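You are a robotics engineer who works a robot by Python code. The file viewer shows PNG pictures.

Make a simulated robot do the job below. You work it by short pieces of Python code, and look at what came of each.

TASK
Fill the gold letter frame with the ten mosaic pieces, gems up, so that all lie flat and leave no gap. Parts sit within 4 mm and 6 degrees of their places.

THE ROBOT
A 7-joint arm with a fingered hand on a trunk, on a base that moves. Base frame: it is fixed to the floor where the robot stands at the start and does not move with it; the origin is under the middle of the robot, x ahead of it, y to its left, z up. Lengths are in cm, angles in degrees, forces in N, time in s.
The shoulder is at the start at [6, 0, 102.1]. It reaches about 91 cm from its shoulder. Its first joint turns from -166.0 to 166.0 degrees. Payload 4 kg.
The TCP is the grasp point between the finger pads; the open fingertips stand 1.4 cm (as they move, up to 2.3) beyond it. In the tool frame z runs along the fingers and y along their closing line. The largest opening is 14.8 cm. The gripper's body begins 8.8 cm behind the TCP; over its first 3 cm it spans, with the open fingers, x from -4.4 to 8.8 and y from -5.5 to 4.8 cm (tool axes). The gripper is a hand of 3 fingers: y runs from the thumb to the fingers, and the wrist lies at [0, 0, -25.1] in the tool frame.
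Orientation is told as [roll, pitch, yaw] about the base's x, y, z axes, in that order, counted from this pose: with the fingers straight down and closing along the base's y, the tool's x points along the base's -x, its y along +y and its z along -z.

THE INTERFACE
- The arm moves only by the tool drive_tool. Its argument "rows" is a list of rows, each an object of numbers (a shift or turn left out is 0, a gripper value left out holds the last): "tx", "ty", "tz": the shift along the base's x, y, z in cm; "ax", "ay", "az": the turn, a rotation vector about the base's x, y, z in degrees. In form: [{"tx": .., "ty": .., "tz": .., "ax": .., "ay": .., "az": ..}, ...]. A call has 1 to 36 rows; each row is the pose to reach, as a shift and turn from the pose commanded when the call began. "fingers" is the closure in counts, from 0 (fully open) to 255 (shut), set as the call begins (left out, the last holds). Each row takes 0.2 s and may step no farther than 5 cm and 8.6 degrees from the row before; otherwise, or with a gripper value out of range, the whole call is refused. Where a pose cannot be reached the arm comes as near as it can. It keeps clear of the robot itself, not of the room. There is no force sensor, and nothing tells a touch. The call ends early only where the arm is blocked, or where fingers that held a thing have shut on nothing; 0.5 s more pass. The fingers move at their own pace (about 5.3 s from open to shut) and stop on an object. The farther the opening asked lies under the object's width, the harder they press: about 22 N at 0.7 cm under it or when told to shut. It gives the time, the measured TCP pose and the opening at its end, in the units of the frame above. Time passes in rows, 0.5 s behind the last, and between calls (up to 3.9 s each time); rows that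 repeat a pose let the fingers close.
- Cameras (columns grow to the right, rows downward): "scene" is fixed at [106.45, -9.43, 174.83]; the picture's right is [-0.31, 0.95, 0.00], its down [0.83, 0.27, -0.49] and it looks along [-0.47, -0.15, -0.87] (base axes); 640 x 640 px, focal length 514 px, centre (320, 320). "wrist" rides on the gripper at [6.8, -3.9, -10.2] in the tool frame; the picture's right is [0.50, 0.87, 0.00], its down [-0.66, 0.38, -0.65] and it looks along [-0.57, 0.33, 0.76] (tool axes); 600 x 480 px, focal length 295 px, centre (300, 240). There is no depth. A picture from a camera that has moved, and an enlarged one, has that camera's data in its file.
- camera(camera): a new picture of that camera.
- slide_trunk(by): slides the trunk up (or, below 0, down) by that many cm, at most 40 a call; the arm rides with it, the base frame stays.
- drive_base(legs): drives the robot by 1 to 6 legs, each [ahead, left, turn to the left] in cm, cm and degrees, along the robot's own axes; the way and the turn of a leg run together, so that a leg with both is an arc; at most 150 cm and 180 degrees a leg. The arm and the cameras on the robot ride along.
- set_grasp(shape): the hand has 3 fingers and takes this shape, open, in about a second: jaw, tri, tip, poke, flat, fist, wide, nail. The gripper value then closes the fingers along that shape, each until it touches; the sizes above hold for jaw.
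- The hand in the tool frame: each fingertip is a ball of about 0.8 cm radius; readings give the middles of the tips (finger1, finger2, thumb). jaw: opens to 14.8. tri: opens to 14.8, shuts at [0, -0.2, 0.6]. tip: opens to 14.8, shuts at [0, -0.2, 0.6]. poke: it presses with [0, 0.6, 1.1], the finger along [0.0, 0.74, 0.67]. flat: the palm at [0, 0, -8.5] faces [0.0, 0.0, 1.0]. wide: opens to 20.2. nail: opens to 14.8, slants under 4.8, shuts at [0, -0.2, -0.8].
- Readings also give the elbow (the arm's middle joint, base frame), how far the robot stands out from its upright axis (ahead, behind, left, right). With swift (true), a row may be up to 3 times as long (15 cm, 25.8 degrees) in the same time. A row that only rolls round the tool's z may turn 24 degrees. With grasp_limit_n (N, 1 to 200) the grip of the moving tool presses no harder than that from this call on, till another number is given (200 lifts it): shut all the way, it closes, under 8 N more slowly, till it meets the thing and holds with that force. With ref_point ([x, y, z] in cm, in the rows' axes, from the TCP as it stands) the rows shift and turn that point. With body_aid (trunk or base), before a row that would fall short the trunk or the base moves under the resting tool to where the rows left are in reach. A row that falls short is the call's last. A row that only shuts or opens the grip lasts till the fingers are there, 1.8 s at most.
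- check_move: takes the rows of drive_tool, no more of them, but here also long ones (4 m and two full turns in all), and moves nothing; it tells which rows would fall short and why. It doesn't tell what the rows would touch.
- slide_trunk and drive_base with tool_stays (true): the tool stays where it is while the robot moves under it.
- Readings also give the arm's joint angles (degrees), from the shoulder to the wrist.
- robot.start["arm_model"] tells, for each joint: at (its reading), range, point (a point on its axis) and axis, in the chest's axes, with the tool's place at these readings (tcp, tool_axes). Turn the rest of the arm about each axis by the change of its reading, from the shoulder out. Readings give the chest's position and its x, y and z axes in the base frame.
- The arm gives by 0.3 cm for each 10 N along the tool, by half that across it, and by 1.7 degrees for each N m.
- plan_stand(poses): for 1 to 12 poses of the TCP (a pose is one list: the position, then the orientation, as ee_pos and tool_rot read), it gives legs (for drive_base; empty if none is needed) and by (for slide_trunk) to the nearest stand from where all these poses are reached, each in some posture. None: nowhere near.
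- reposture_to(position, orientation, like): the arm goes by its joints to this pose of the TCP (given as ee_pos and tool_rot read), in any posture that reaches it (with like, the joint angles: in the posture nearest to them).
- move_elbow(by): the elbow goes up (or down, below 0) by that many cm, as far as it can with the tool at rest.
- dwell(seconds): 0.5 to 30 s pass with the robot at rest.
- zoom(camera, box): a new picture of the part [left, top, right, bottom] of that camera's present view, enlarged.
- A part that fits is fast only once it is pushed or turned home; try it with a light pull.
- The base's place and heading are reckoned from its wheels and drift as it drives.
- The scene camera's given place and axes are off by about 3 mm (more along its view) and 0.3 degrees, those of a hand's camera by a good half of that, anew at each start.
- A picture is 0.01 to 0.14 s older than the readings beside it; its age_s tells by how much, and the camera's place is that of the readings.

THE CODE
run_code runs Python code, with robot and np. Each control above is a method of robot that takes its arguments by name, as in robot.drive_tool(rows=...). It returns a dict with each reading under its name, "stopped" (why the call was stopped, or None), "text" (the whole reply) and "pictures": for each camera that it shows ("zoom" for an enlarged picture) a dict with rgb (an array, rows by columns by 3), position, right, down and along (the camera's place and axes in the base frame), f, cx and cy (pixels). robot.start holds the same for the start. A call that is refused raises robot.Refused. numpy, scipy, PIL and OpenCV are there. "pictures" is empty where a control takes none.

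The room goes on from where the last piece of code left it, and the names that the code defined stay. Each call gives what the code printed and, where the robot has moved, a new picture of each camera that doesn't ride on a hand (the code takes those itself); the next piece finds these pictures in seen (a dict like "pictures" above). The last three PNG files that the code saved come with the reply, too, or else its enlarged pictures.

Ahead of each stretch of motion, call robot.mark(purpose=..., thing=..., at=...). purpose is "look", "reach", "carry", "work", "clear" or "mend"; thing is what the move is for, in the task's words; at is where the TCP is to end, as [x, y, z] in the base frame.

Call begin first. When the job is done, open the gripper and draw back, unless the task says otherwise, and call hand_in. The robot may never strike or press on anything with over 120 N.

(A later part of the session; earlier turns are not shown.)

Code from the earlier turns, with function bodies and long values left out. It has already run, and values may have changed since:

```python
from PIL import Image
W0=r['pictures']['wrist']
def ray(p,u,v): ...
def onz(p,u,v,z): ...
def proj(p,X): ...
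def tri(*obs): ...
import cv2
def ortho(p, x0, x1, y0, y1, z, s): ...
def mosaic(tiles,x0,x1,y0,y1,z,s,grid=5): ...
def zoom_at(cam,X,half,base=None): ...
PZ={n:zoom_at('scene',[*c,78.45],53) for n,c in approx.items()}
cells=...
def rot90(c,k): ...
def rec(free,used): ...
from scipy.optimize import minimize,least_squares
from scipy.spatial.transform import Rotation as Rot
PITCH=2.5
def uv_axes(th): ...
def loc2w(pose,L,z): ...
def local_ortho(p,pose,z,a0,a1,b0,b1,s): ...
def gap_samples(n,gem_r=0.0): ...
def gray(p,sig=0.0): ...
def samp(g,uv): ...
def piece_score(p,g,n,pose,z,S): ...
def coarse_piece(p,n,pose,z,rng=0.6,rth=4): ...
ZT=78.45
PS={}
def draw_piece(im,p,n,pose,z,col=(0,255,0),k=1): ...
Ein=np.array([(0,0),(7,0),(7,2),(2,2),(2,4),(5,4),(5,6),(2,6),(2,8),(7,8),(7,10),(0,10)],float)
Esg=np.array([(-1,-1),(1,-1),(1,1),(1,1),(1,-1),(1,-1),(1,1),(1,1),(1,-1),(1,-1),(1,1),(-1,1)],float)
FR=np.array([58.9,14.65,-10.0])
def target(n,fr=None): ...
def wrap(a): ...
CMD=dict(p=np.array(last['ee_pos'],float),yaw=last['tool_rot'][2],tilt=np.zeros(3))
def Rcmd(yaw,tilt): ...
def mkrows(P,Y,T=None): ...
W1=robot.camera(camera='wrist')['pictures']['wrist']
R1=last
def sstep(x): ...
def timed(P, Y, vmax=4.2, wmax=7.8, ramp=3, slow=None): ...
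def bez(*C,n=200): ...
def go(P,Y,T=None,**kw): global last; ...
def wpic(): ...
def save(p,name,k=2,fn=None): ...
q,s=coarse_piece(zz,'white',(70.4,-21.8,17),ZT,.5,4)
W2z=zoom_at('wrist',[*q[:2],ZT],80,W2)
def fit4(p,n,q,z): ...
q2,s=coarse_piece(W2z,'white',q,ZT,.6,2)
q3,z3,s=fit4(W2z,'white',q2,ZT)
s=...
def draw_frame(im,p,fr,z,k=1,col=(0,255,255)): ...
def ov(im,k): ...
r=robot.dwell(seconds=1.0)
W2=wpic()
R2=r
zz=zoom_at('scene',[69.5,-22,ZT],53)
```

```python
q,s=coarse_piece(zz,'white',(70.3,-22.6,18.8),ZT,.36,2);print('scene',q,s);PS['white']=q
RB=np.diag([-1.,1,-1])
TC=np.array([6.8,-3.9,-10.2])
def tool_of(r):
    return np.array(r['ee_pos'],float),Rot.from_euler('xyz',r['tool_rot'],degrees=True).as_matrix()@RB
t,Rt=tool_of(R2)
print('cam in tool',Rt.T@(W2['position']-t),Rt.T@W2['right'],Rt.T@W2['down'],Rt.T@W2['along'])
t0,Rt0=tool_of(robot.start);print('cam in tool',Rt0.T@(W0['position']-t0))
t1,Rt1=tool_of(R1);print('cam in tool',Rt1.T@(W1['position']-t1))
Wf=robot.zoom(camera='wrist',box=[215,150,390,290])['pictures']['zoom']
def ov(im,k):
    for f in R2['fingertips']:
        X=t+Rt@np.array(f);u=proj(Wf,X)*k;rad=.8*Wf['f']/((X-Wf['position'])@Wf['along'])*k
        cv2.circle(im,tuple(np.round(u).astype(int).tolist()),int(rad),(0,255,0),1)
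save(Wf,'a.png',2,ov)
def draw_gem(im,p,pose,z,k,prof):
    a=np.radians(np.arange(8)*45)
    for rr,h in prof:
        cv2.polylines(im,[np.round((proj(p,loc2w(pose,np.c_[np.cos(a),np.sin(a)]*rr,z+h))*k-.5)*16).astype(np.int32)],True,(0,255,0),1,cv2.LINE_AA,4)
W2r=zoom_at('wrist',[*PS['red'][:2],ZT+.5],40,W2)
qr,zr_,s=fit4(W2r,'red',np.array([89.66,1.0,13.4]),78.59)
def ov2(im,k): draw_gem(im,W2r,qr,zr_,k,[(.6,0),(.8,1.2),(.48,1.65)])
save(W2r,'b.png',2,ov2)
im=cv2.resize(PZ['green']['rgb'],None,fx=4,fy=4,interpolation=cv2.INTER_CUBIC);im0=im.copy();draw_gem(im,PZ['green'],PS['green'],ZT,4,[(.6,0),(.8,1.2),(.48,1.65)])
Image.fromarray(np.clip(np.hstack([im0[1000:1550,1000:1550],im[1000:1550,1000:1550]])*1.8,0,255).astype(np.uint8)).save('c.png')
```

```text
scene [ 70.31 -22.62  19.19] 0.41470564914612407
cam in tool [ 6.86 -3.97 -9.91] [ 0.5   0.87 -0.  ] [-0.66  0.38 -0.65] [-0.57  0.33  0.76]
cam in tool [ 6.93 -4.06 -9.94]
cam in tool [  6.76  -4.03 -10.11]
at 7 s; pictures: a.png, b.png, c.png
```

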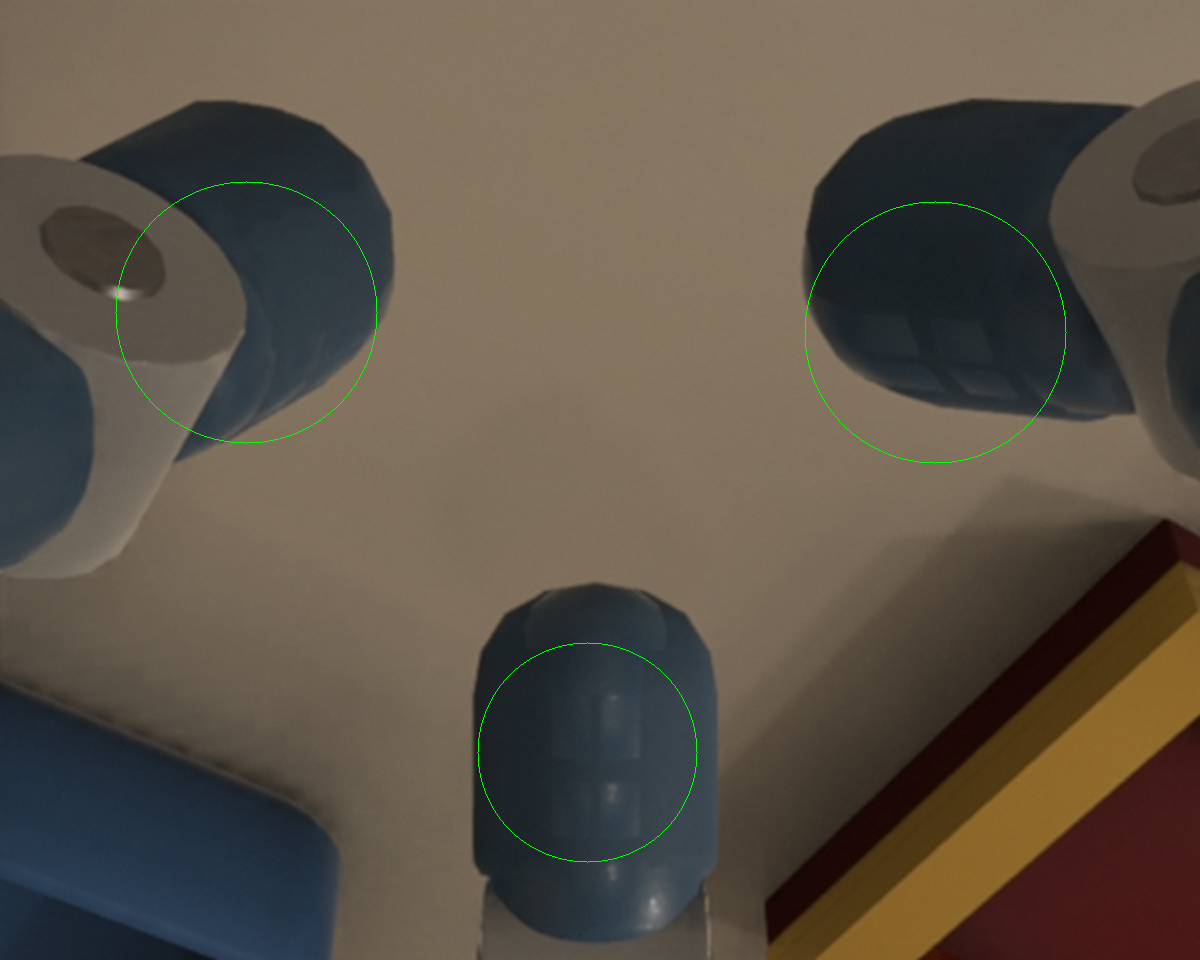

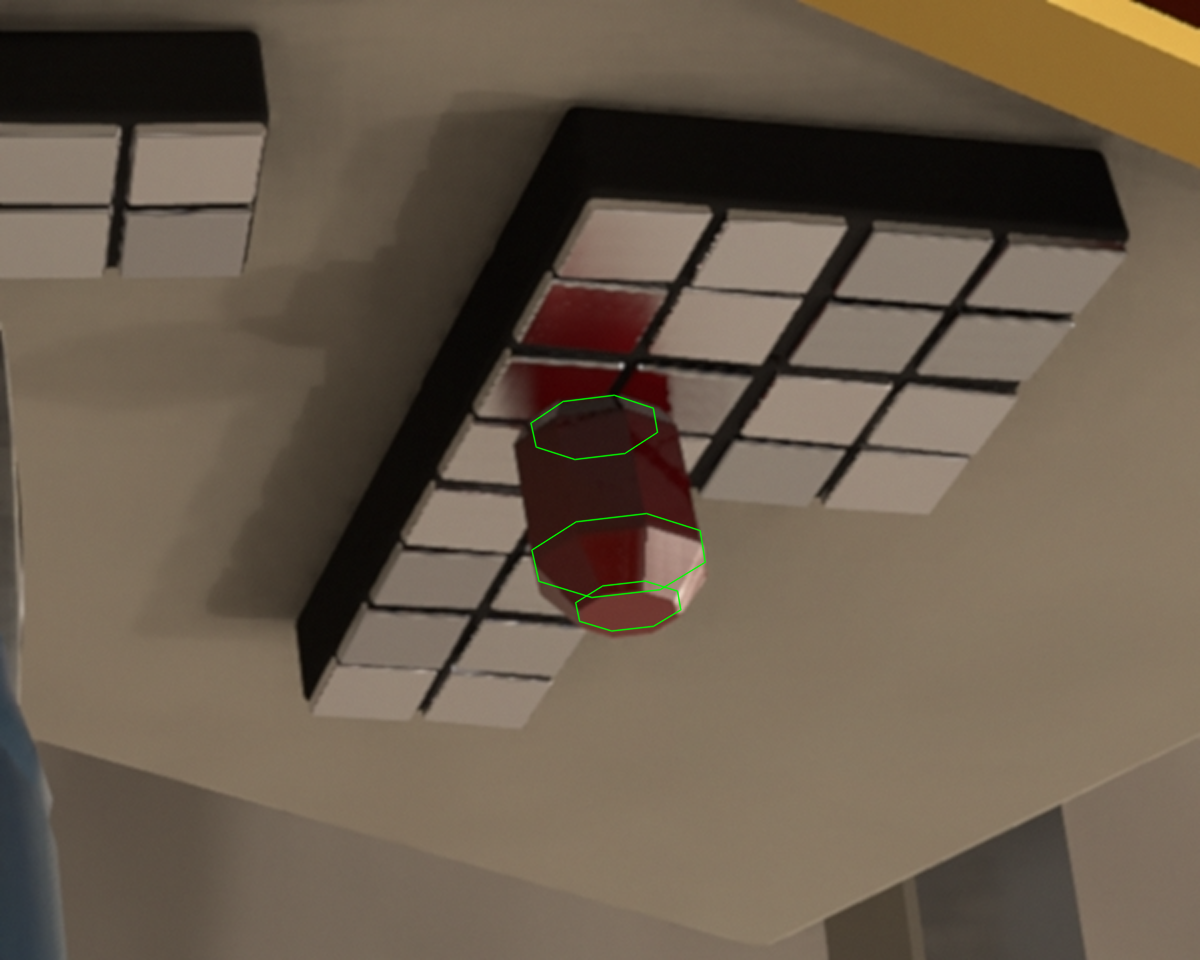

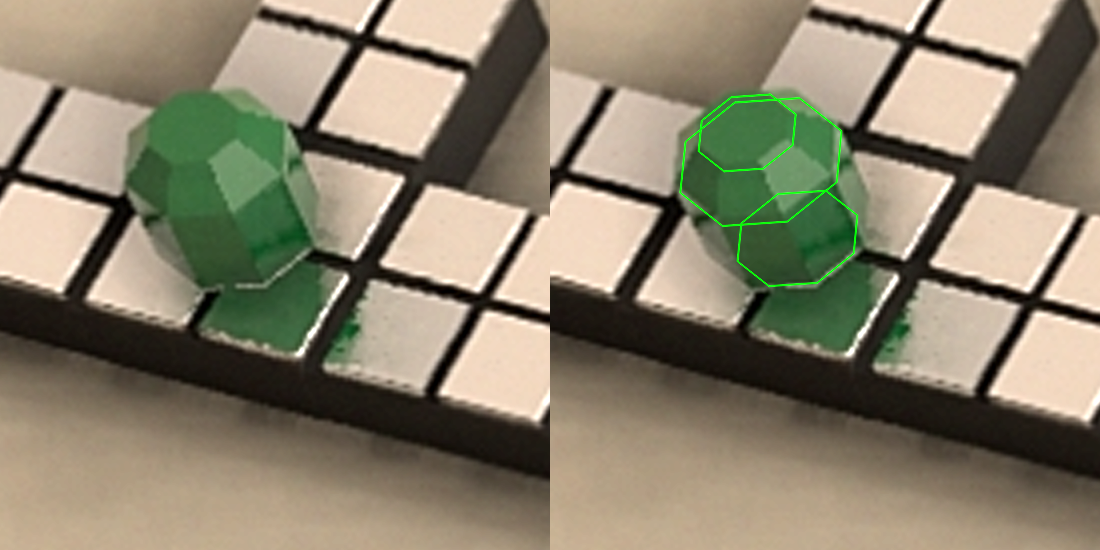

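```python
RCT=RB.T@np.stack([W0['right'],W0['down'],W0['along']],1)   # camera axes in tool frame
U_,_,V_=np.linalg.svd(RCT);RCT=U_@V_
TCc=TC+0.11*RCT[:,1]-0.09*RCT[:,0]
def tool_cam(p):
    Rt=np.stack([p['right'],p['down'],p['along']],1)@RCT.T
    e=Rot.from_matrix(Rt@RB.T).as_euler('xyz',degrees=True)
    return p['position']-Rt@TCc,Rt,e
tc,Rt,e=tool_cam(W2);print(tc,e)
W2z=zoom_at('wrist',[*q3[:2],ZT],80,W2);q3,z3,s=fit4(W2z,'white',q3,z3);print(q3,z3,s)
G=CMD['p']+np.r_[q3[:2],z3+1.62]-tc
yaw=CMD['yaw']+(q3[2]-22.5-e[2])
p0=CMD['p'].copy()
D=bez(p0,np.r_[G[:2],p0[2]],np.r_[G[:2],p0[2]],G)
t_=np.linspace(0,1,len(D))
P,Y=timed(D,CMD['yaw']+(yaw-CMD['yaw'])*sstep(t_*1.6),vmax=2.0,ramp=2)
print(P)
robot.mark(purpose='reach',thing='mosaic piece with the white gem',at=G.round(2).tolist())
r=go(P,Y)
W3=wpic();R3=r
tc,Rt,e=tool_cam(W3);print(tc,e)
W3z=zoom_at('wrist',[*q3[:2],ZT],80,W3)
qq,s=coarse_piece(W3z,'white',q3,z3,.36,2);q4,z4,s=fit4(W3z,'white',qq,z3);print(q4,z4,s,'rel',np.r_[q4[:2],z4]-tc)
save(W3z,'a.png',2,lambda im,k:draw_piece(im,W3z,'white',q4,z4,k=k))
```

```text
[ 70.98 -14.71  84.41] [ 0.1  -0.01 -8.28]
[ 70.05 -22.43  18.79] 78.53197585668785 0.4540077388692143
[[ 71.   -15.29  84.5 ]
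 [ 70.83 -16.73  84.5 ]
 [ 70.62 -18.42  84.47]
 [ 70.42 -20.11  84.35]
 [ 70.23 -21.7   83.81]
 [ 70.14 -22.36  82.29]
 [ 70.14 -22.42  80.84]
 [ 70.14 -22.42  80.25]]
rows 8 t 8.8 stopped None cmd [ 70.14 -22.42  80.25] -3.6 ee [70.18, -22.79, 80.51] [0.0, 0.0, -3.8] w 3.27 
   q [-8.2, 38.0, -29.5, 105.4, 26.0, 43.5, -132.2] tips [[2.09, 1.25, 0.55], [-2.1, 1.22, 0.58], [0.04, -2.31, 0.61]] elbow [52.25, -6.27, 126.76]
[ 70.09 -22.69  80.2 ] [-0.03  0.18 -3.7 ]
[ 70.19 -22.53  18.61] 78.53198243811504 0.26687695820166274 rel [ 0.1   0.16 -1.67]
at 9 s; pictures: scene, a.png
```

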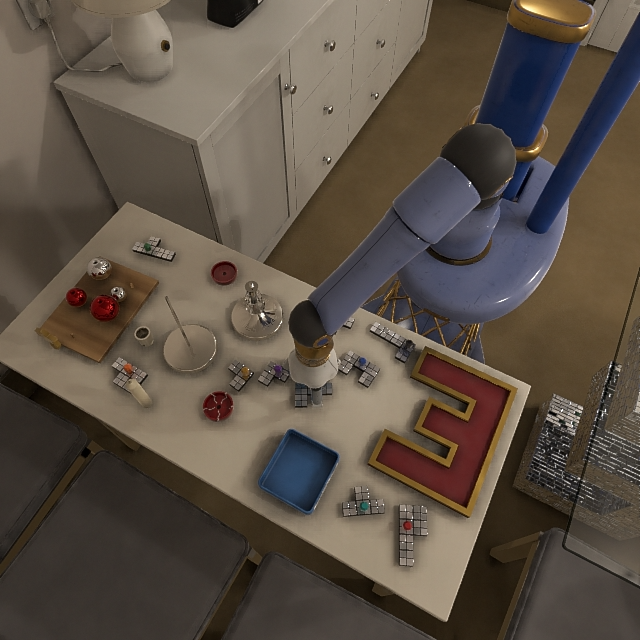

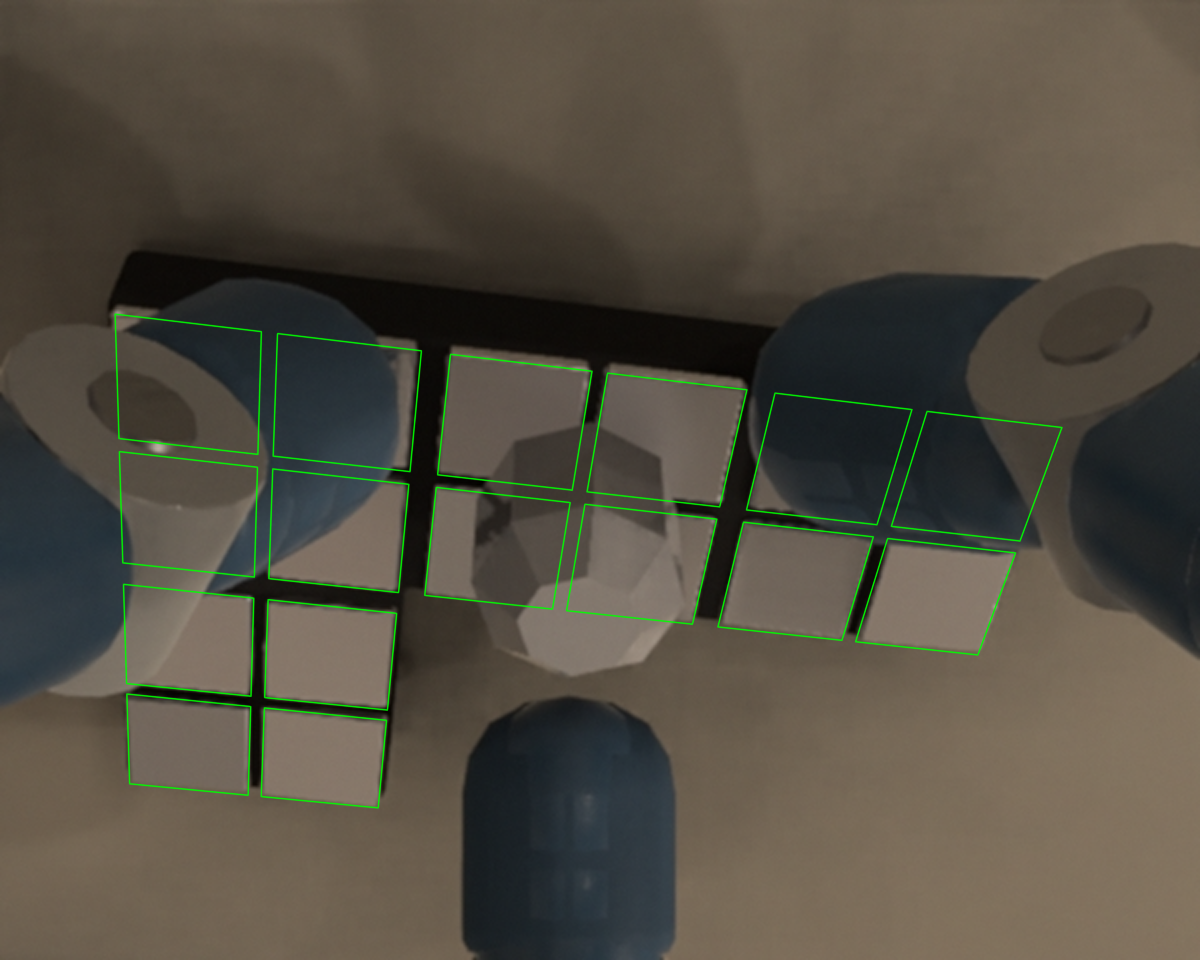

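```python
G=CMD['p']+[0.08,0.14,-0.03]
r=go([G]*4,[CMD['yaw']]*4,fingers=255,grasp_limit_n=15)
W4=wpic();R4=r
tc,Rt,e=tool_cam(W4);print(tc,e)
W4z=zoom_at('wrist',[*q4[:2],ZT],80,W4)
qq,s=coarse_piece(W4z,'white',q4,z4,.36,4);q5,z5,s=fit4(W4z,'white',qq,z4);print(q5,z5,s,'rel',np.r_[q5[:2],z5]-tc)
save(W4z,'a.png',2,lambda im,k:draw_piece(im,W4z,'white',q5,z5,k=k))
print(r['text'])
```

```text
rows 4 t 10.0 stopped None cmd [ 70.22 -22.28  80.22] -3.6 ee [70.12, -22.48, 80.5] [-0.3, -0.1, -3.7] w 1.38 
   q [-8.4, 37.9, -29.5, 105.4, 26.0, 43.4, -132.0] tips [[1.34, 0.67, 0.64], [-1.33, 0.66, 0.59], [0.03, -1.52, 0.52]] elbow [51.66, -5.57, 126.42]
[ 70.18 -22.64  80.29] [-0.15  0.08 -3.69]
[ 70.16 -22.57  18.96] 78.68670305941536 0.04163945014775177 rel [-0.01  0.07 -1.6 ]
t: 10.0
ee_pos: [70.12, -22.48, 80.5]
tool_rot: [-0.3, -0.1, -3.7]
width: 1.38
shape: jaw
fingertips: [[1.34, 0.67, 0.64], [-1.33, 0.66, 0.59], [0.03, -1.52, 0.52]]
joint angles: [-8.4, 37.9, -29.5, 105.4, 26.0, 43.4, -132.0]
elbow: [51.66, -5.57, 126.42]
joints allow a turn about the tool's z of: [330.0, -110.0]
trunk travel left (down, up): [-45.6, 13.4]
robot x, y, heading: [23.06, -2.39, -10.5]
stands out: [56.0, 34.5, 30.5, 27.8]
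chest position: [22.97, -2.21, 102.11]
chest axes: [[0.983, -0.1837, 0.0003], [0.1837, 0.983, -0.0001], [-0.0003, 0.0002, 1.0]]
at 10 s; pictures: scene, a.png
```

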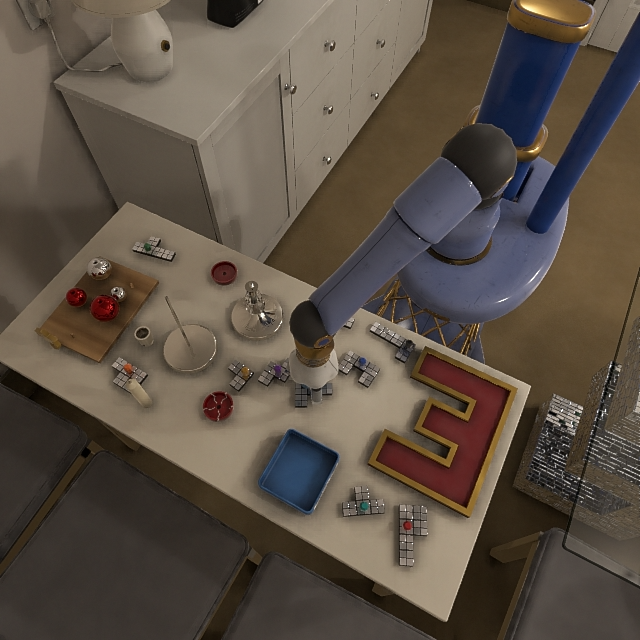

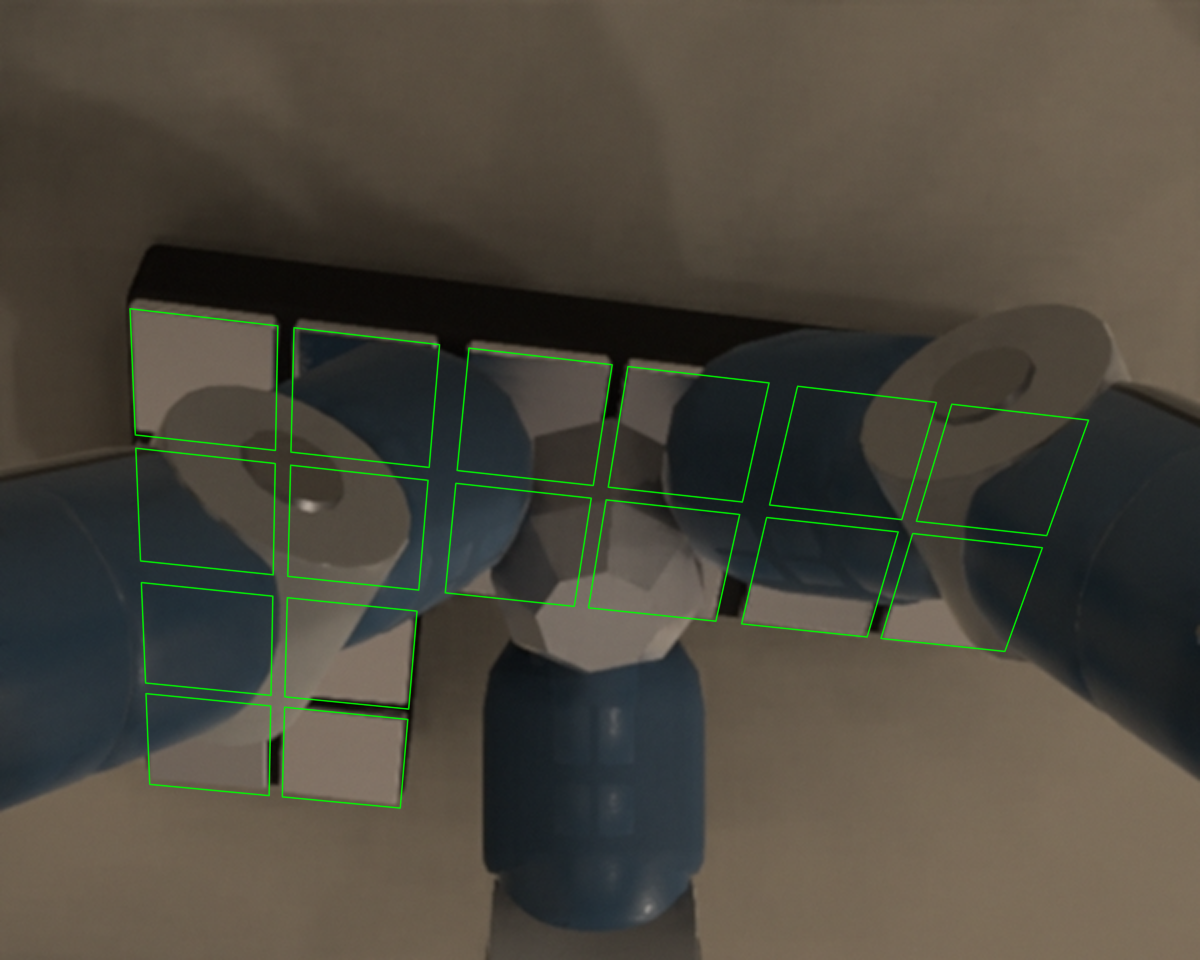

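```python
def arch(p0,p1,y0,y1,zc,up=1.5,dn=0.8,via=None,vmax=4.0,wmax=8.0):
    p0=np.array(p0,float);p1=np.array(p1,float)
    a=p0+[0,0,up];b=p1+[0,0,dn]
    t=np.linspace(0,1,300);h=.5-.5*np.cos(np.pi*t)
    if via is None: XY=a[:2]+h[:,None]*(b[:2]-a[:2])
    else:
        C=bez(a[:2],*via,b[:2],n=400);L=np.r_[0,np.cumsum(np.linalg.norm(np.diff(C,axis=0),axis=1))]
        XY=np.stack([np.interp(h*L[-1],L,C[:,k]) for k in range(2)],1)
    d=np.r_[0,np.cumsum(np.linalg.norm(np.diff(XY,axis=0),axis=1))];Lh=d[-1];rr=min(9,Lh/2)
    e0=np.sqrt(np.clip(1-(1-np.minimum(d/rr,1))**2,0,1));e1=np.sqrt(np.clip(1-(1-np.minimum((Lh-d)/rr,1))**2,0,1))
    z=np.where(d<Lh/2,a[2]+(zc-a[2])*e0,b[2]+(zc-b[2])*e1)
    M=np.c_[XY,z];f=d/Lh
    D=np.vstack([np.linspace(p0,a,20)[:-1],M,np.linspace(b,p1,20)[1:]]);Yd=np.r_[np.full(19,y0),y0+(y1-y0)*f,np.full(19,y1)]
    s=np.r_[0,np.cumsum(np.linalg.norm(np.diff(D,axis=0),axis=1))]
    slow=np.clip(.45+np.minimum(s,s[-1]-s)/12,0,1)
    return timed(D,Yd,vmax=vmax,wmax=wmax,ramp=2,slow=slow)
def grasp_rel(q,z,tc,e): # piece pose relative to the tool
    return dict(d=Rot.from_euler('z',-e[2],degrees=True).apply(np.r_[q[:2],z]-tc),dth=q[2]-e[2])
HOLD=grasp_rel(q5,78.62,tc,e);print(HOLD)
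OFF=np.array([-0.2,0.2,0.0])
T=target('white',FR+OFF)
yaw=CMD['yaw']+(T[2]-q5[2])
P,Y=arch(CMD['p'],np.r_[T[:2]+[.05,.1],82.7],CMD['yaw'],yaw,87)
print(np.c_[P,Y])
robot.mark(purpose='carry',thing='mosaic piece with the white gem',at=[*T[:2].round(2),80.8])
r=go(P,Y)
W5=wpic();R5=r
tc,Rt,e=tool_cam(W5);print(tc,e)
def held_pose(tc,e):
    X=tc+Rot.from_euler('z',e[2],degrees=True).apply(HOLD['d']);return np.r_[X[:2],e[2]+HOLD['dth']],X[2]
qh,zh=held_pose(tc,e)
W5z=zoom_at('wrist',[*qh[:2],zh],80,W5)
save(W5,'a.png',2,lambda im,k:draw_frame(im,W5,FR+OFF,79.1,k))
save(W5z,'b.png',2,lambda im,k:draw_piece(im,W5z,'white',qh,zh,k=k))
```

```text
{'d': array([-0.02,  0.07, -1.67]), 'dth': np.float64(22.6485822639654)}
[[  70.22  -22.28   80.85   -3.59]
 [  70.18  -22.12   82.71   -4.11]
 [  69.83  -20.55   84.86   -9.39]
 [  69.33  -18.36   86.12  -16.77]
 [  68.82  -16.11   86.76  -24.35]
 [  68.31  -13.85   87.    -31.94]
 [  67.8   -11.6    87.    -39.52]
 [  67.29   -9.35   87.    -47.11]
 [  66.78   -7.09   87.    -54.69]
 [  66.27   -4.84   87.    -62.28]
 [  65.77   -2.59   87.    -69.86]
 [  65.26   -0.33   87.    -77.45]
 [  64.75    1.92   87.    -85.03]
 [  64.24    4.18   87.    -92.62]
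 [  63.73    6.43   86.89 -100.2 ]
 [  63.22    8.68   86.53 -107.78]
 [  62.76   10.71   85.89 -114.6 ]
 [  62.39   12.35   84.88 -120.13]
 [  62.23   13.07   83.33 -122.54]
 [  62.23   13.07   82.7  -122.54]]
rows 20 t 14.6 stopped None cmd [62.23 13.07 82.7 ] -122.5 ee [62.38, 13.0, 82.82] [-0.3, 0.1, -122.7] w 1.46 
   q [-83.4, 33.4, -56.7, 123.6, 41.3, 44.6, 21.8] tips [[1.24, 0.68, 0.44], [-1.18, 0.64, 0.54], [0.01, -1.22, 0.49]] elbow [37.81, 15.35, 128.98]
[62.4  12.94 82.7 ] [  -0.16    0.12 -122.72]
at 15 s; pictures: scene, a.png, b.png
```

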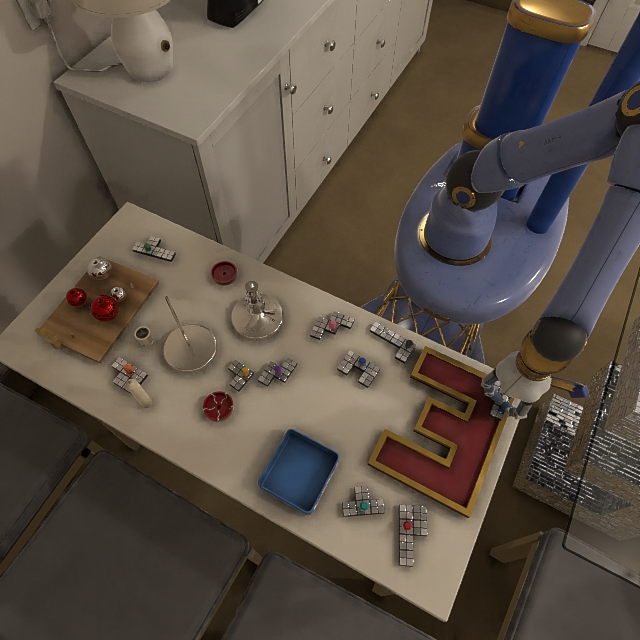

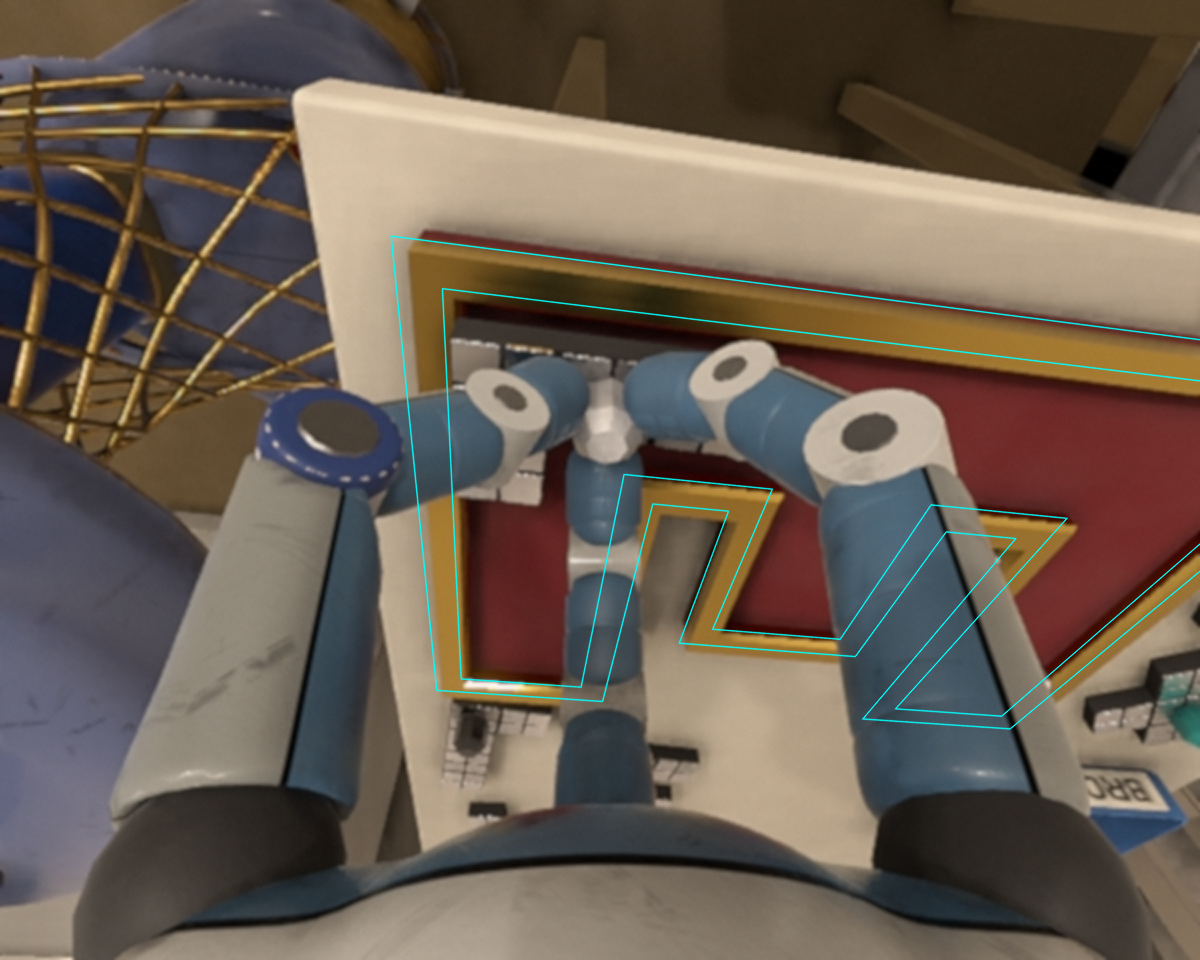

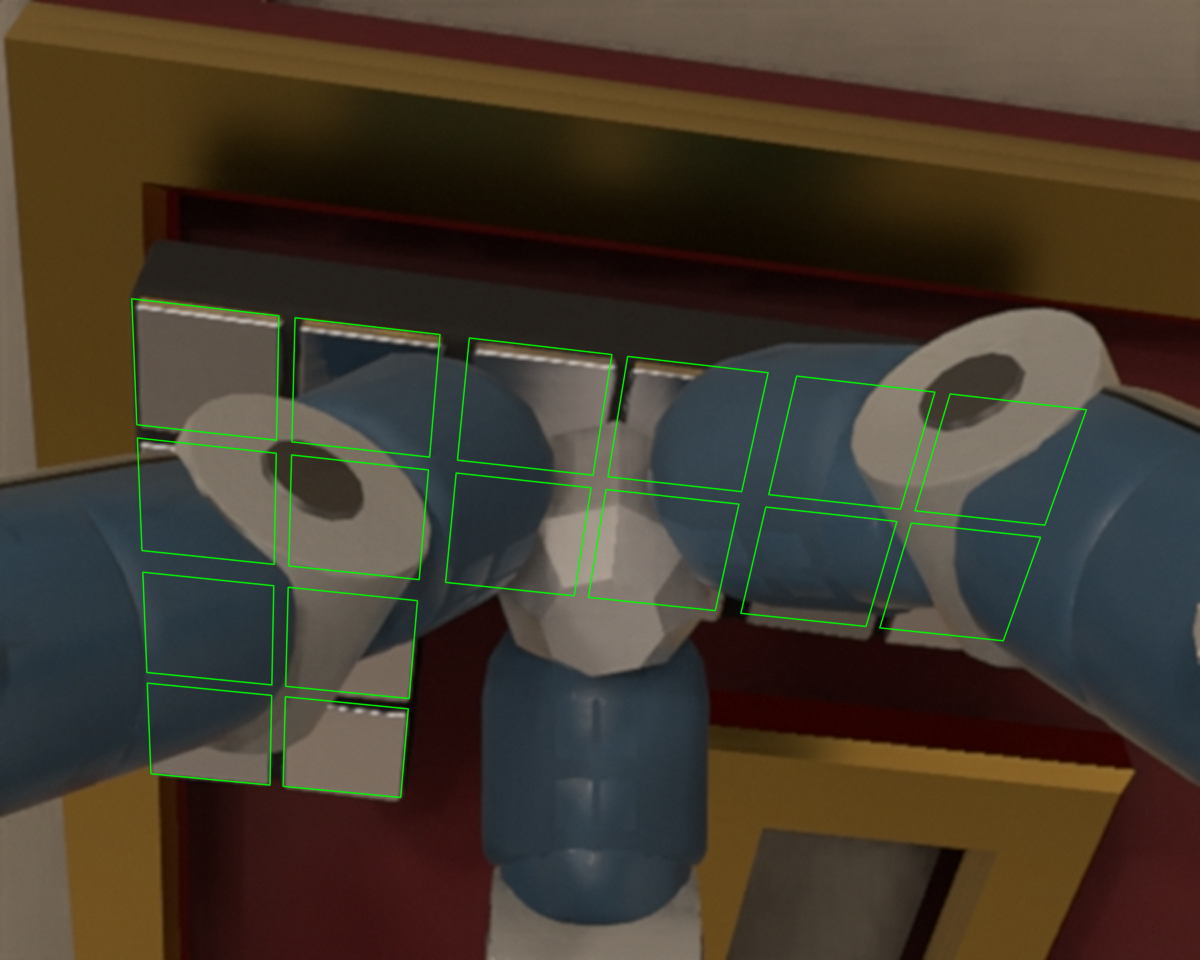

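```python
A1=robot.zoom(camera='wrist',box=[190,100,390,260])['pictures']['zoom']
A2=robot.zoom(camera='wrist',box=[200,220,400,380])['pictures']['zoom']
A3=robot.zoom(camera='wrist',box=[400,160,600,320])['pictures']['zoom']
save(A1,'a.png');save(A2,'b.png');save(A3,'c.png')
print(A1['position'],W5['position'])
```

```text
[62.71 20.66 93.  ] [62.71 20.66 93.  ]
at 15 s; pictures: a.png, b.png, c.png
```

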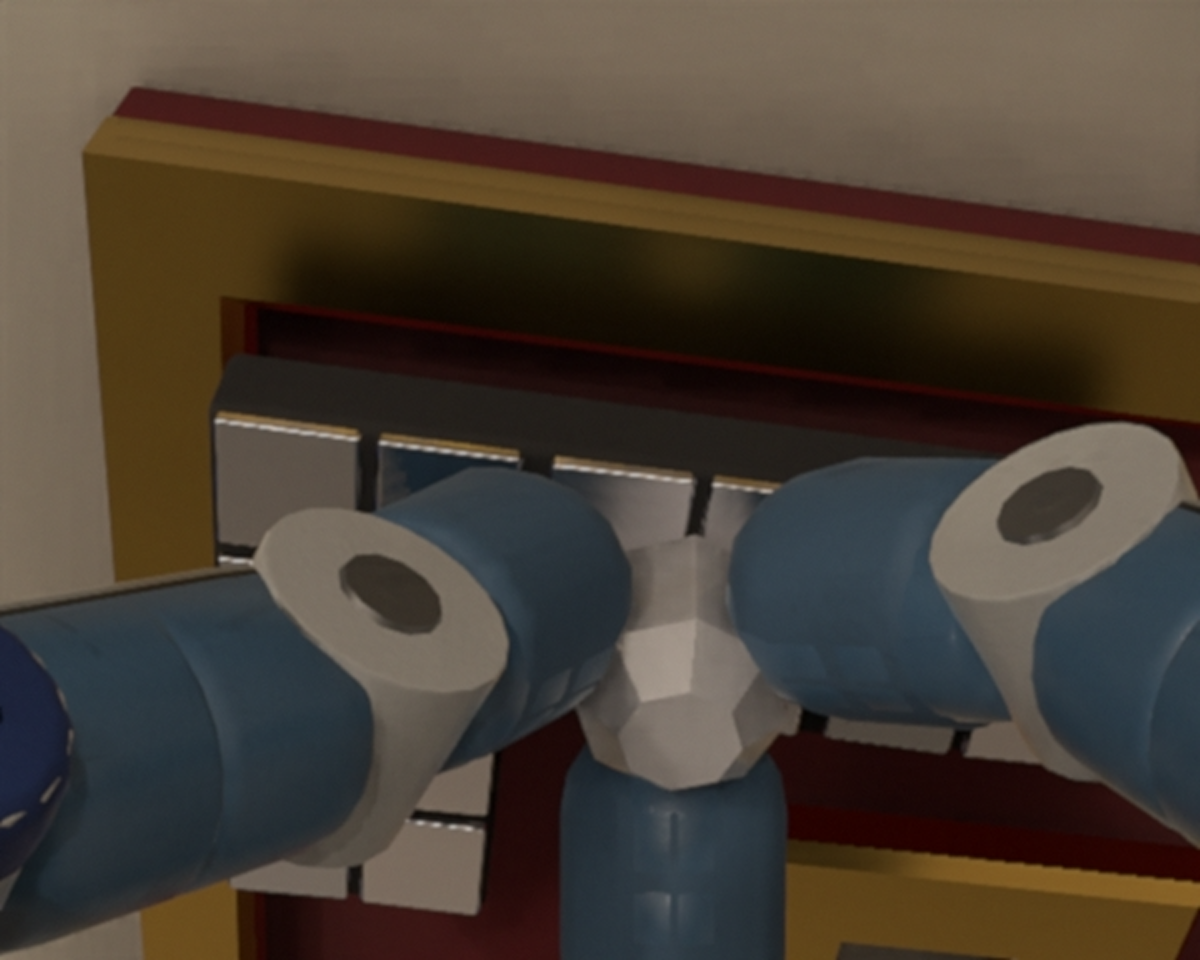

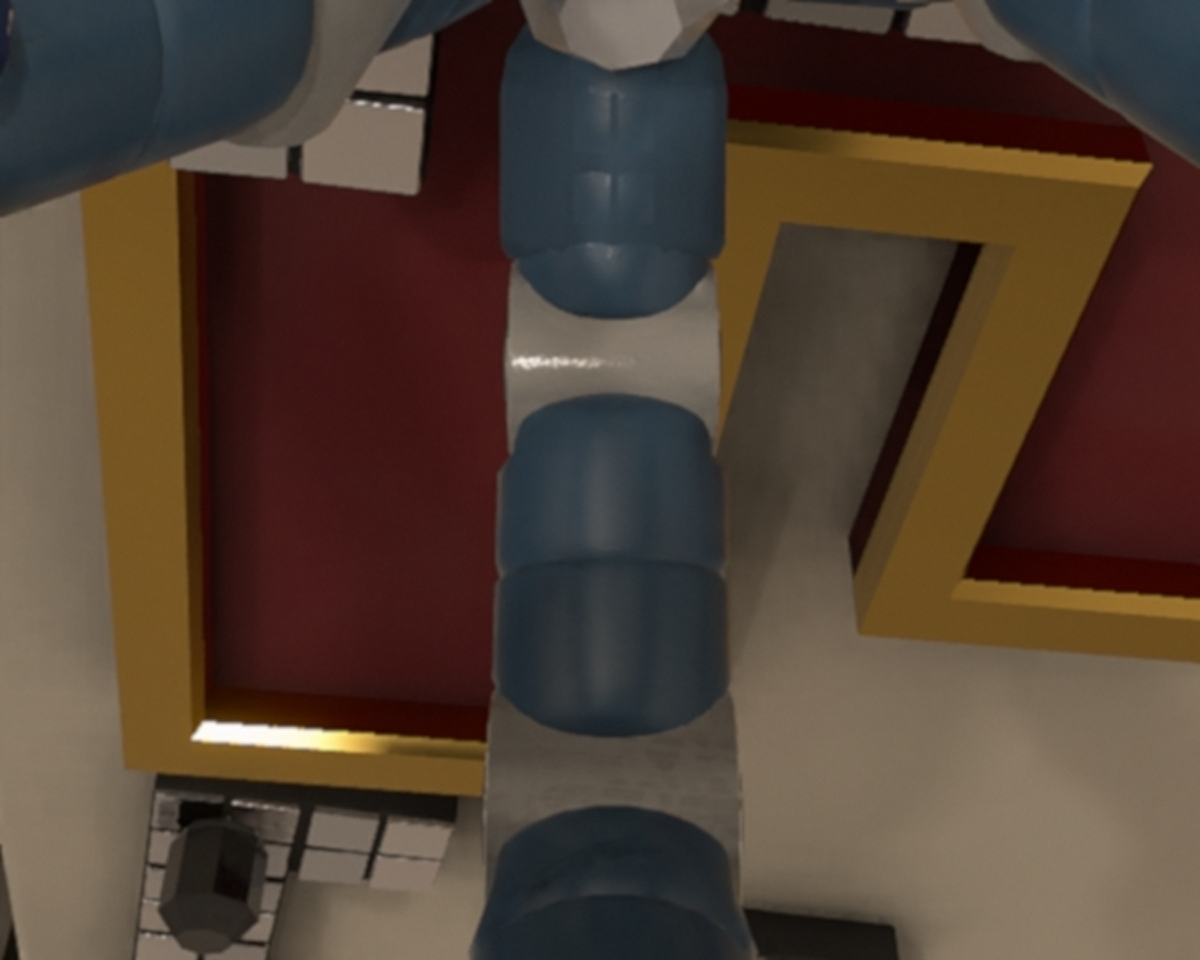

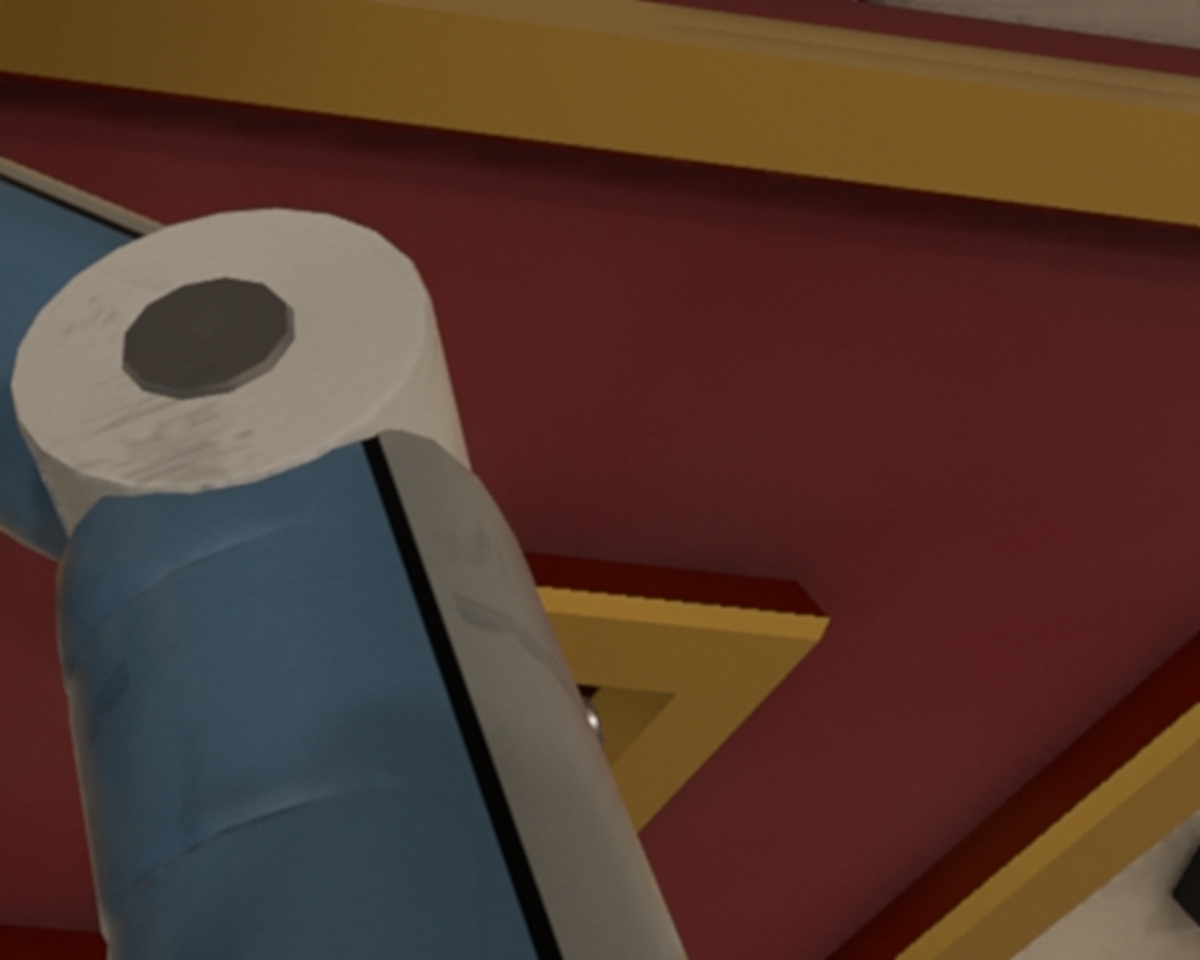

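```python
idx={tuple(e_):i for i,e_ in enumerate(Ein.astype(int).tolist())}
obs=[(A1,(0,0),'o',84,153),(A1,(0,0),'i',221,296),(A2,(7,0),'o',124,768),(A2,(7,0),'i',191,741),(A2,(2,2),'o',779,223),(A2,(2,4),'o',1014,246),(A2,(2,4),'i',1139,188),(A2,(5,4),'o',859,633),(A2,(5,4),'i',952,598),(A3,(2,8),'i',821,639),(A3,(2,8),'o',675,693),
(A2,(2,4),'c',1150,164),(A2,(5,4),'c',964,577),(A2,(7,0),'c',205,720),(A3,(2,8),'c',830,619),(A2,(2,4),'f',1140,128),(A2,(7,0),'f',213,692),(A3,(2,8),'f',797,582),(A1,(0,0),'t',132,86),(A2,(5,4),'t',849,537)]
def fres(v,tilt=True):
    out=[]
    for p,c,kd,u,w in obs:
        off,z=dict(o=(v[4],v[3]),i=(v[5],v[3]),c=(v[6],v[7]),f=(v[6],v[8]),t=(v[4],v[9]))[kd]
        X=loc2w(v[:3],Ein[idx[c]]*PITCH+Esg[idx[c]]*off,z)
        if tilt: c0=np.array([62.5,12.7,79]);X=c0+Rot.from_rotvec([v[10],v[11],0],degrees=True).apply(X-c0)
        out+=list(proj(p,X)-[u/2,w/2])
    return np.array(out)
v0=[59,14.65,-10,79.1,1.25,.2,.1,78.8,78.3,77.5,0,0]
for tl in (False,True):
    rr=least_squares(lambda v:fres(v,tl),v0);print(rr.x.round(3).tolist(),rr.fun.std())
    if not tl: FV=rr.x
pp=[((216,420),(3.64,-1.14,0)),((358,437),(2.56,-1.14,0)),((380,441),(2.44,-1.14,0)),((519,457),(1.36,-1.14,0)),((553,464),(1.14,-1.14,0)),((692,480),(.06,-1.14,0)),((232,888),(3.64,3.64,0)),((346,897),(2.56,3.64,0)),((362,901),(2.44,3.64,0)),((479,914),(1.36,3.64,0)),((486,827),(1.36,2.56,0)),((824,737),(-1.36,1.14,0)),((950,753),(-2.44,1.14,0)),((965,757),(-2.56,1.14,0)),((797,733),(-1.14,1.14,0))]
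def p6(v,L):
    L=np.asarray(L,float);u,w=uv_axes(v[2])
    X=np.concatenate([L[...,:1]*u+L[...,1:2]*w,L[...,2:3] if L.shape[-1]>2 else 0*L[...,:1]],-1)
    return X@Rot.from_rotvec([v[4],v[5],0],degrees=True).as_matrix().T+[v[0],v[1],v[3]]
UV=np.array([a for a,b in pp])/2;LL=np.array([b for a,b in pp])
rr=least_squares(lambda v:(proj(A1,p6(v,LL))-UV).ravel(),[*qh,zh,0,0]);print(rr.x,rr.fun.std(),proj(A1,p6(rr.x,[0,0,1.7]))*2)
rr=least_squares(lambda v:(proj(A1,p6([*v,0,0],LL))-UV).ravel(),[*qh,zh]);print(rr.x,rr.fun.std(),proj(A1,p6([*rr.x,0,0],[0,0,1.7]))*2);HV=rr.x
print('pred',qh,zh,'target',target('white',FV[:3]))
for h in (.9,1,1.1,1.2): print(h,proj(A1,p6([*HV,0,0],[3.67,-1.17,-h]))*2)
```

```text
[59.028, 14.638, -10.506, 79.365, 1.194, 0.179, 0.029, 79.152, 78.605, 77.773, 0.0, 0.0] 0.9181797161899018
[59.01, 14.618, -10.422, 79.328, 1.197, 0.179, 0.032, 79.112, 78.565, 77.732, -0.085, -0.216] 0.7746558702297489
[  62.49   12.91 -100.39   81.16    1.13   -1.08] 0.9604513537986247 [679.16 741.39]
[  62.49   12.85 -100.58   81.06] 1.5845043801866887 [683.14 734.29]
pred [  62.46   12.92 -100.07] 81.0341197676919 target [  62.49   12.73 -100.51]
0.9 [234.35 359.92]
1 [236.71 354.19]
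1.1 [239.04 348.52]
1.2 [241.34 342.92]
at 15 s; pictures: none, as the robot has not moved
```

```python
p0=CMD['p'].copy();d=np.array([-0.01,-0.17,0])
P=[p0+d+[0,0,-z] for z in (.15,.45,.8,1.15,1.45,1.6)]
r=go(P,[CMD['yaw']]*len(P))
W6=wpic();tc,Rt,e=tool_cam(W6);print(tc,e)
B1=robot.zoom(camera='wrist',box=[190,100,390,260])['pictures']['zoom']
Tw=target('white',FV[:3])
def draw_frame(im,p,fr,z,k=1,col=(0,255,255)):
    for off in (.18,1.2):
        X=loc2w(fr,Ein*PITCH+Esg*off,z)
        for a,b in zip(X,np.roll(X,-1,0)):
            L=a+np.linspace(0,1,30)[:,None]*(b-a);L=L[(L-p['position'])@p['along']>2]
            if len(L)>1: cv2.polylines(im,[np.round((proj(p,L)*k-.5)*16).astype(np.int32)],False,col,1,cv2.LINE_AA,4)
save(B1,'a.png',2,lambda im,k:(draw_frame(im,B1,FV[:3],FV[3],k),draw_piece(im,B1,'white',Tw,FV[8]+1,k=k)))
```

```text
rows 6 t 16.2 stopped None cmd [62.22 12.9  81.1 ] -122.5 ee [62.18, 12.67, 81.18] [-0.3, 0.1, -122.7] w 1.47 
   q [-80.9, 34.9, -53.9, 124.3, 43.7, 42.4, 19.5] tips [[1.24, 0.68, 0.44], [-1.18, 0.64, 0.54], [0.01, -1.22, 0.49]] elbow [38.68, 15.61, 128.69]
[62.39 12.78 80.88] [  -0.18    0.06 -122.68]
at 16 s; pictures: scene, a.png
```

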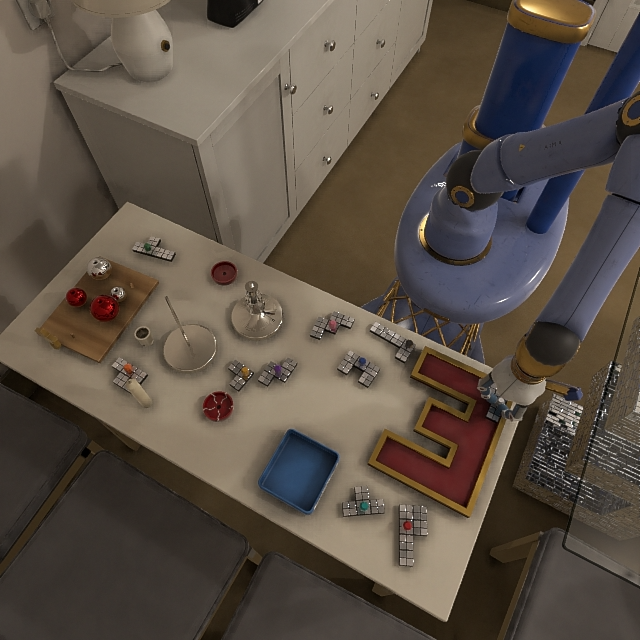

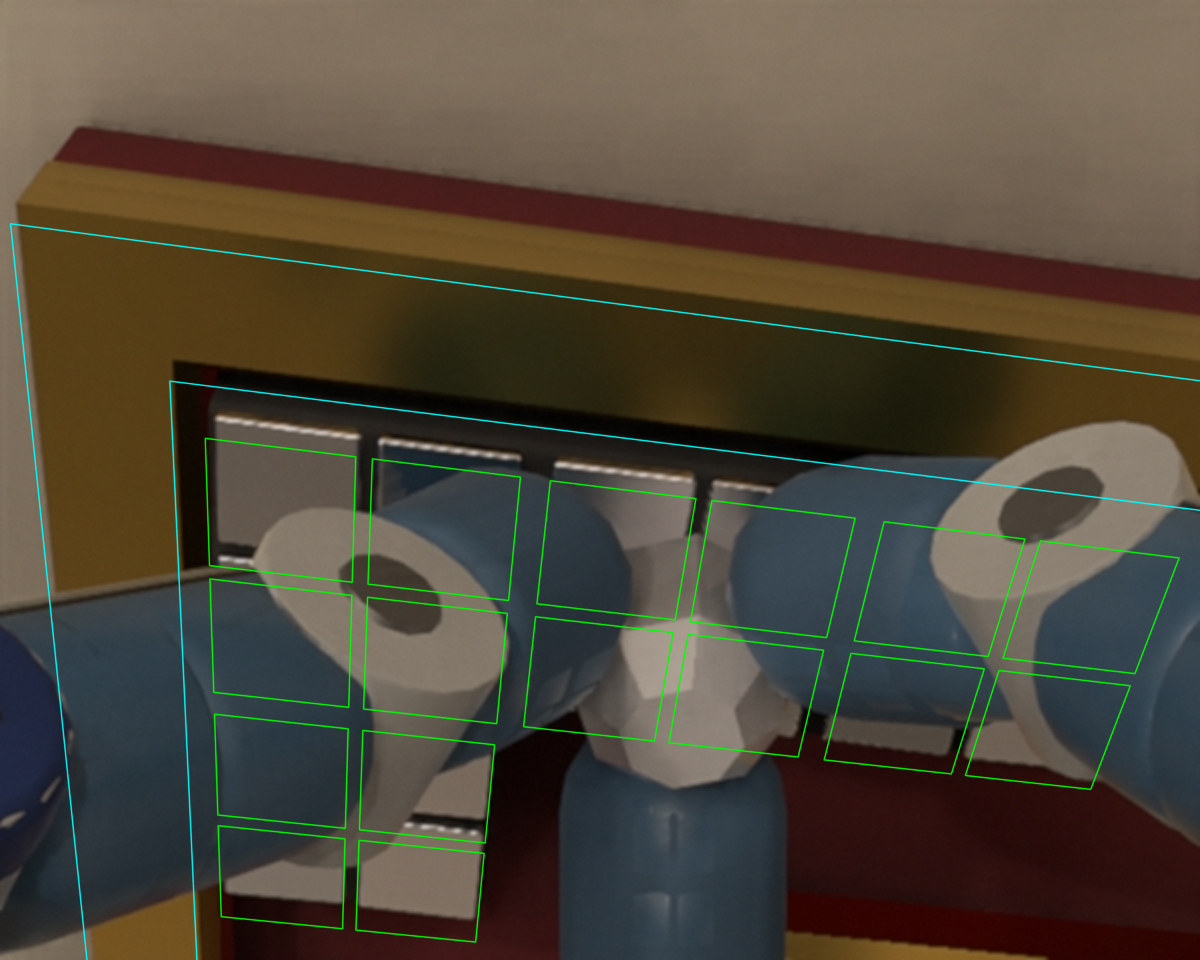

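```python
FING=[np.array(a)/2 for a in (
 [(592,385),(575,358),(545,355),(510,365),(480,365),(462,385),(395,398),(350,385),(290,385),(250,395),(250,455),(105,800),(70,900),(70,960),(350,960),(362,780),(385,518),(450,495),(505,492),(555,448),(590,425)],
 [(620,390),(640,355),(700,347),(740,336),(775,345),(785,368),(850,395),(900,386),(945,405),(960,470),(1045,680),(1130,850),(1130,960),(870,960),(855,760),(815,505),(740,462),(705,443),(640,435)],
 [(572,410),(600,375),(630,380),(642,430),(646,460),(652,810),(555,810),(562,460)],
 [(100,960),(300,870),(600,800),(900,870),(1100,960)])]
def base2pic(p,uv): return (np.asarray(uv,float)-[300,240])*p['f']/295.2+[p['cx'],p['cy']]
def fillhull(m,p,X):
    if ((X-p['position'])@p['along']).min()<1: return
    cv2.fillConvexPoly(m,cv2.convexHull(np.round(proj(p,X)).astype(np.int32)),1)
OCT=np.c_[np.cos(np.arange(8)*np.pi/4),np.sin(np.arange(8)*np.pi/4)]
def gem_pts(): return np.vstack([np.c_[OCT*r_,np.full(8,h)] for r_,h in((.85,0),(.85,1.35),(.55,1.75))])
def occl(p,solids=(),gems=(),fingers=True,dil=4):
    m=np.zeros(p['rgb'].shape[:2],np.uint8)
    if fingers:
        for f in (FING if fingers is True else fingers): cv2.fillPoly(m,[np.round(base2pic(p,f)).astype(np.int32)],1)
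    for n,v in solids:
        for c in cells[n]:
            fillhull(m,p,p6(v,[(c[0]*PITCH+a,c[1]*PITCH+b,h) for a in(-1.25,1.25) for b in(-1.25,1.25) for h in((0,-1) if v[3]>80.2 else (0,-.25))]))
        fillhull(m,p,p6(v,gem_pts()))
    for n,v in gems: fillhull(m,p,p6(v,gem_pts()))
    return cv2.dilate(m,np.ones((2*dil+1,2*dil+1),np.uint8))>0
def find_edges(p,img,mask,X,Xt,Xn,rng,pol,thr):
    # X points, Xt tangent points, Xn outward points (1 mm off); returns the edge's pixel, normal, ok
    u=proj(p,X);t=proj(p,Xt)-u;t/=np.linalg.norm(t,axis=1)[:,None];nn=np.c_[-t[:,1],t[:,0]]
    nn*=np.sign(((proj(p,Xn)-u)*nn).sum(1))[:,None]
    dep=(X-p['position'])@p['along'];sc=p['f']/np.maximum(dep,1)
    s=np.linspace(-1,1,41)[None]*(rng*sc)[:,None]
    pts=u[:,None]+s[...,None]*nn[:,None]
    g=samp(img,pts-nn[:,None])-samp(img,pts+nn[:,None])
    bad=np.isnan(g).any(1)|(np.nan_to_num(samp(mask.astype(float),pts[:,10:31]),nan=1).max(1)>0)|(dep<3)
    g=np.nan_to_num(g);g=np.where(np.asarray(pol)[:,None]==0,np.abs(g),g)
    k=(g*(1-.35*np.linspace(-1,1,41)**2)).argmax(1);i=np.arange(len(X))
    ok=~bad&(g[i,k]>thr)&(k>0)&(k<40)
    return pts[i,k],nn,ok,sc
from matplotlib.path import Path as MPath
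```

```text
Traceback (most recent call last):
  File "code26", line 36, in <module>
    from matplotlib.path import Path as MPath
ModuleNotFoundError: No module named 'matplotlib'
at 16 s; pictures: none, as the robot has not moved
```

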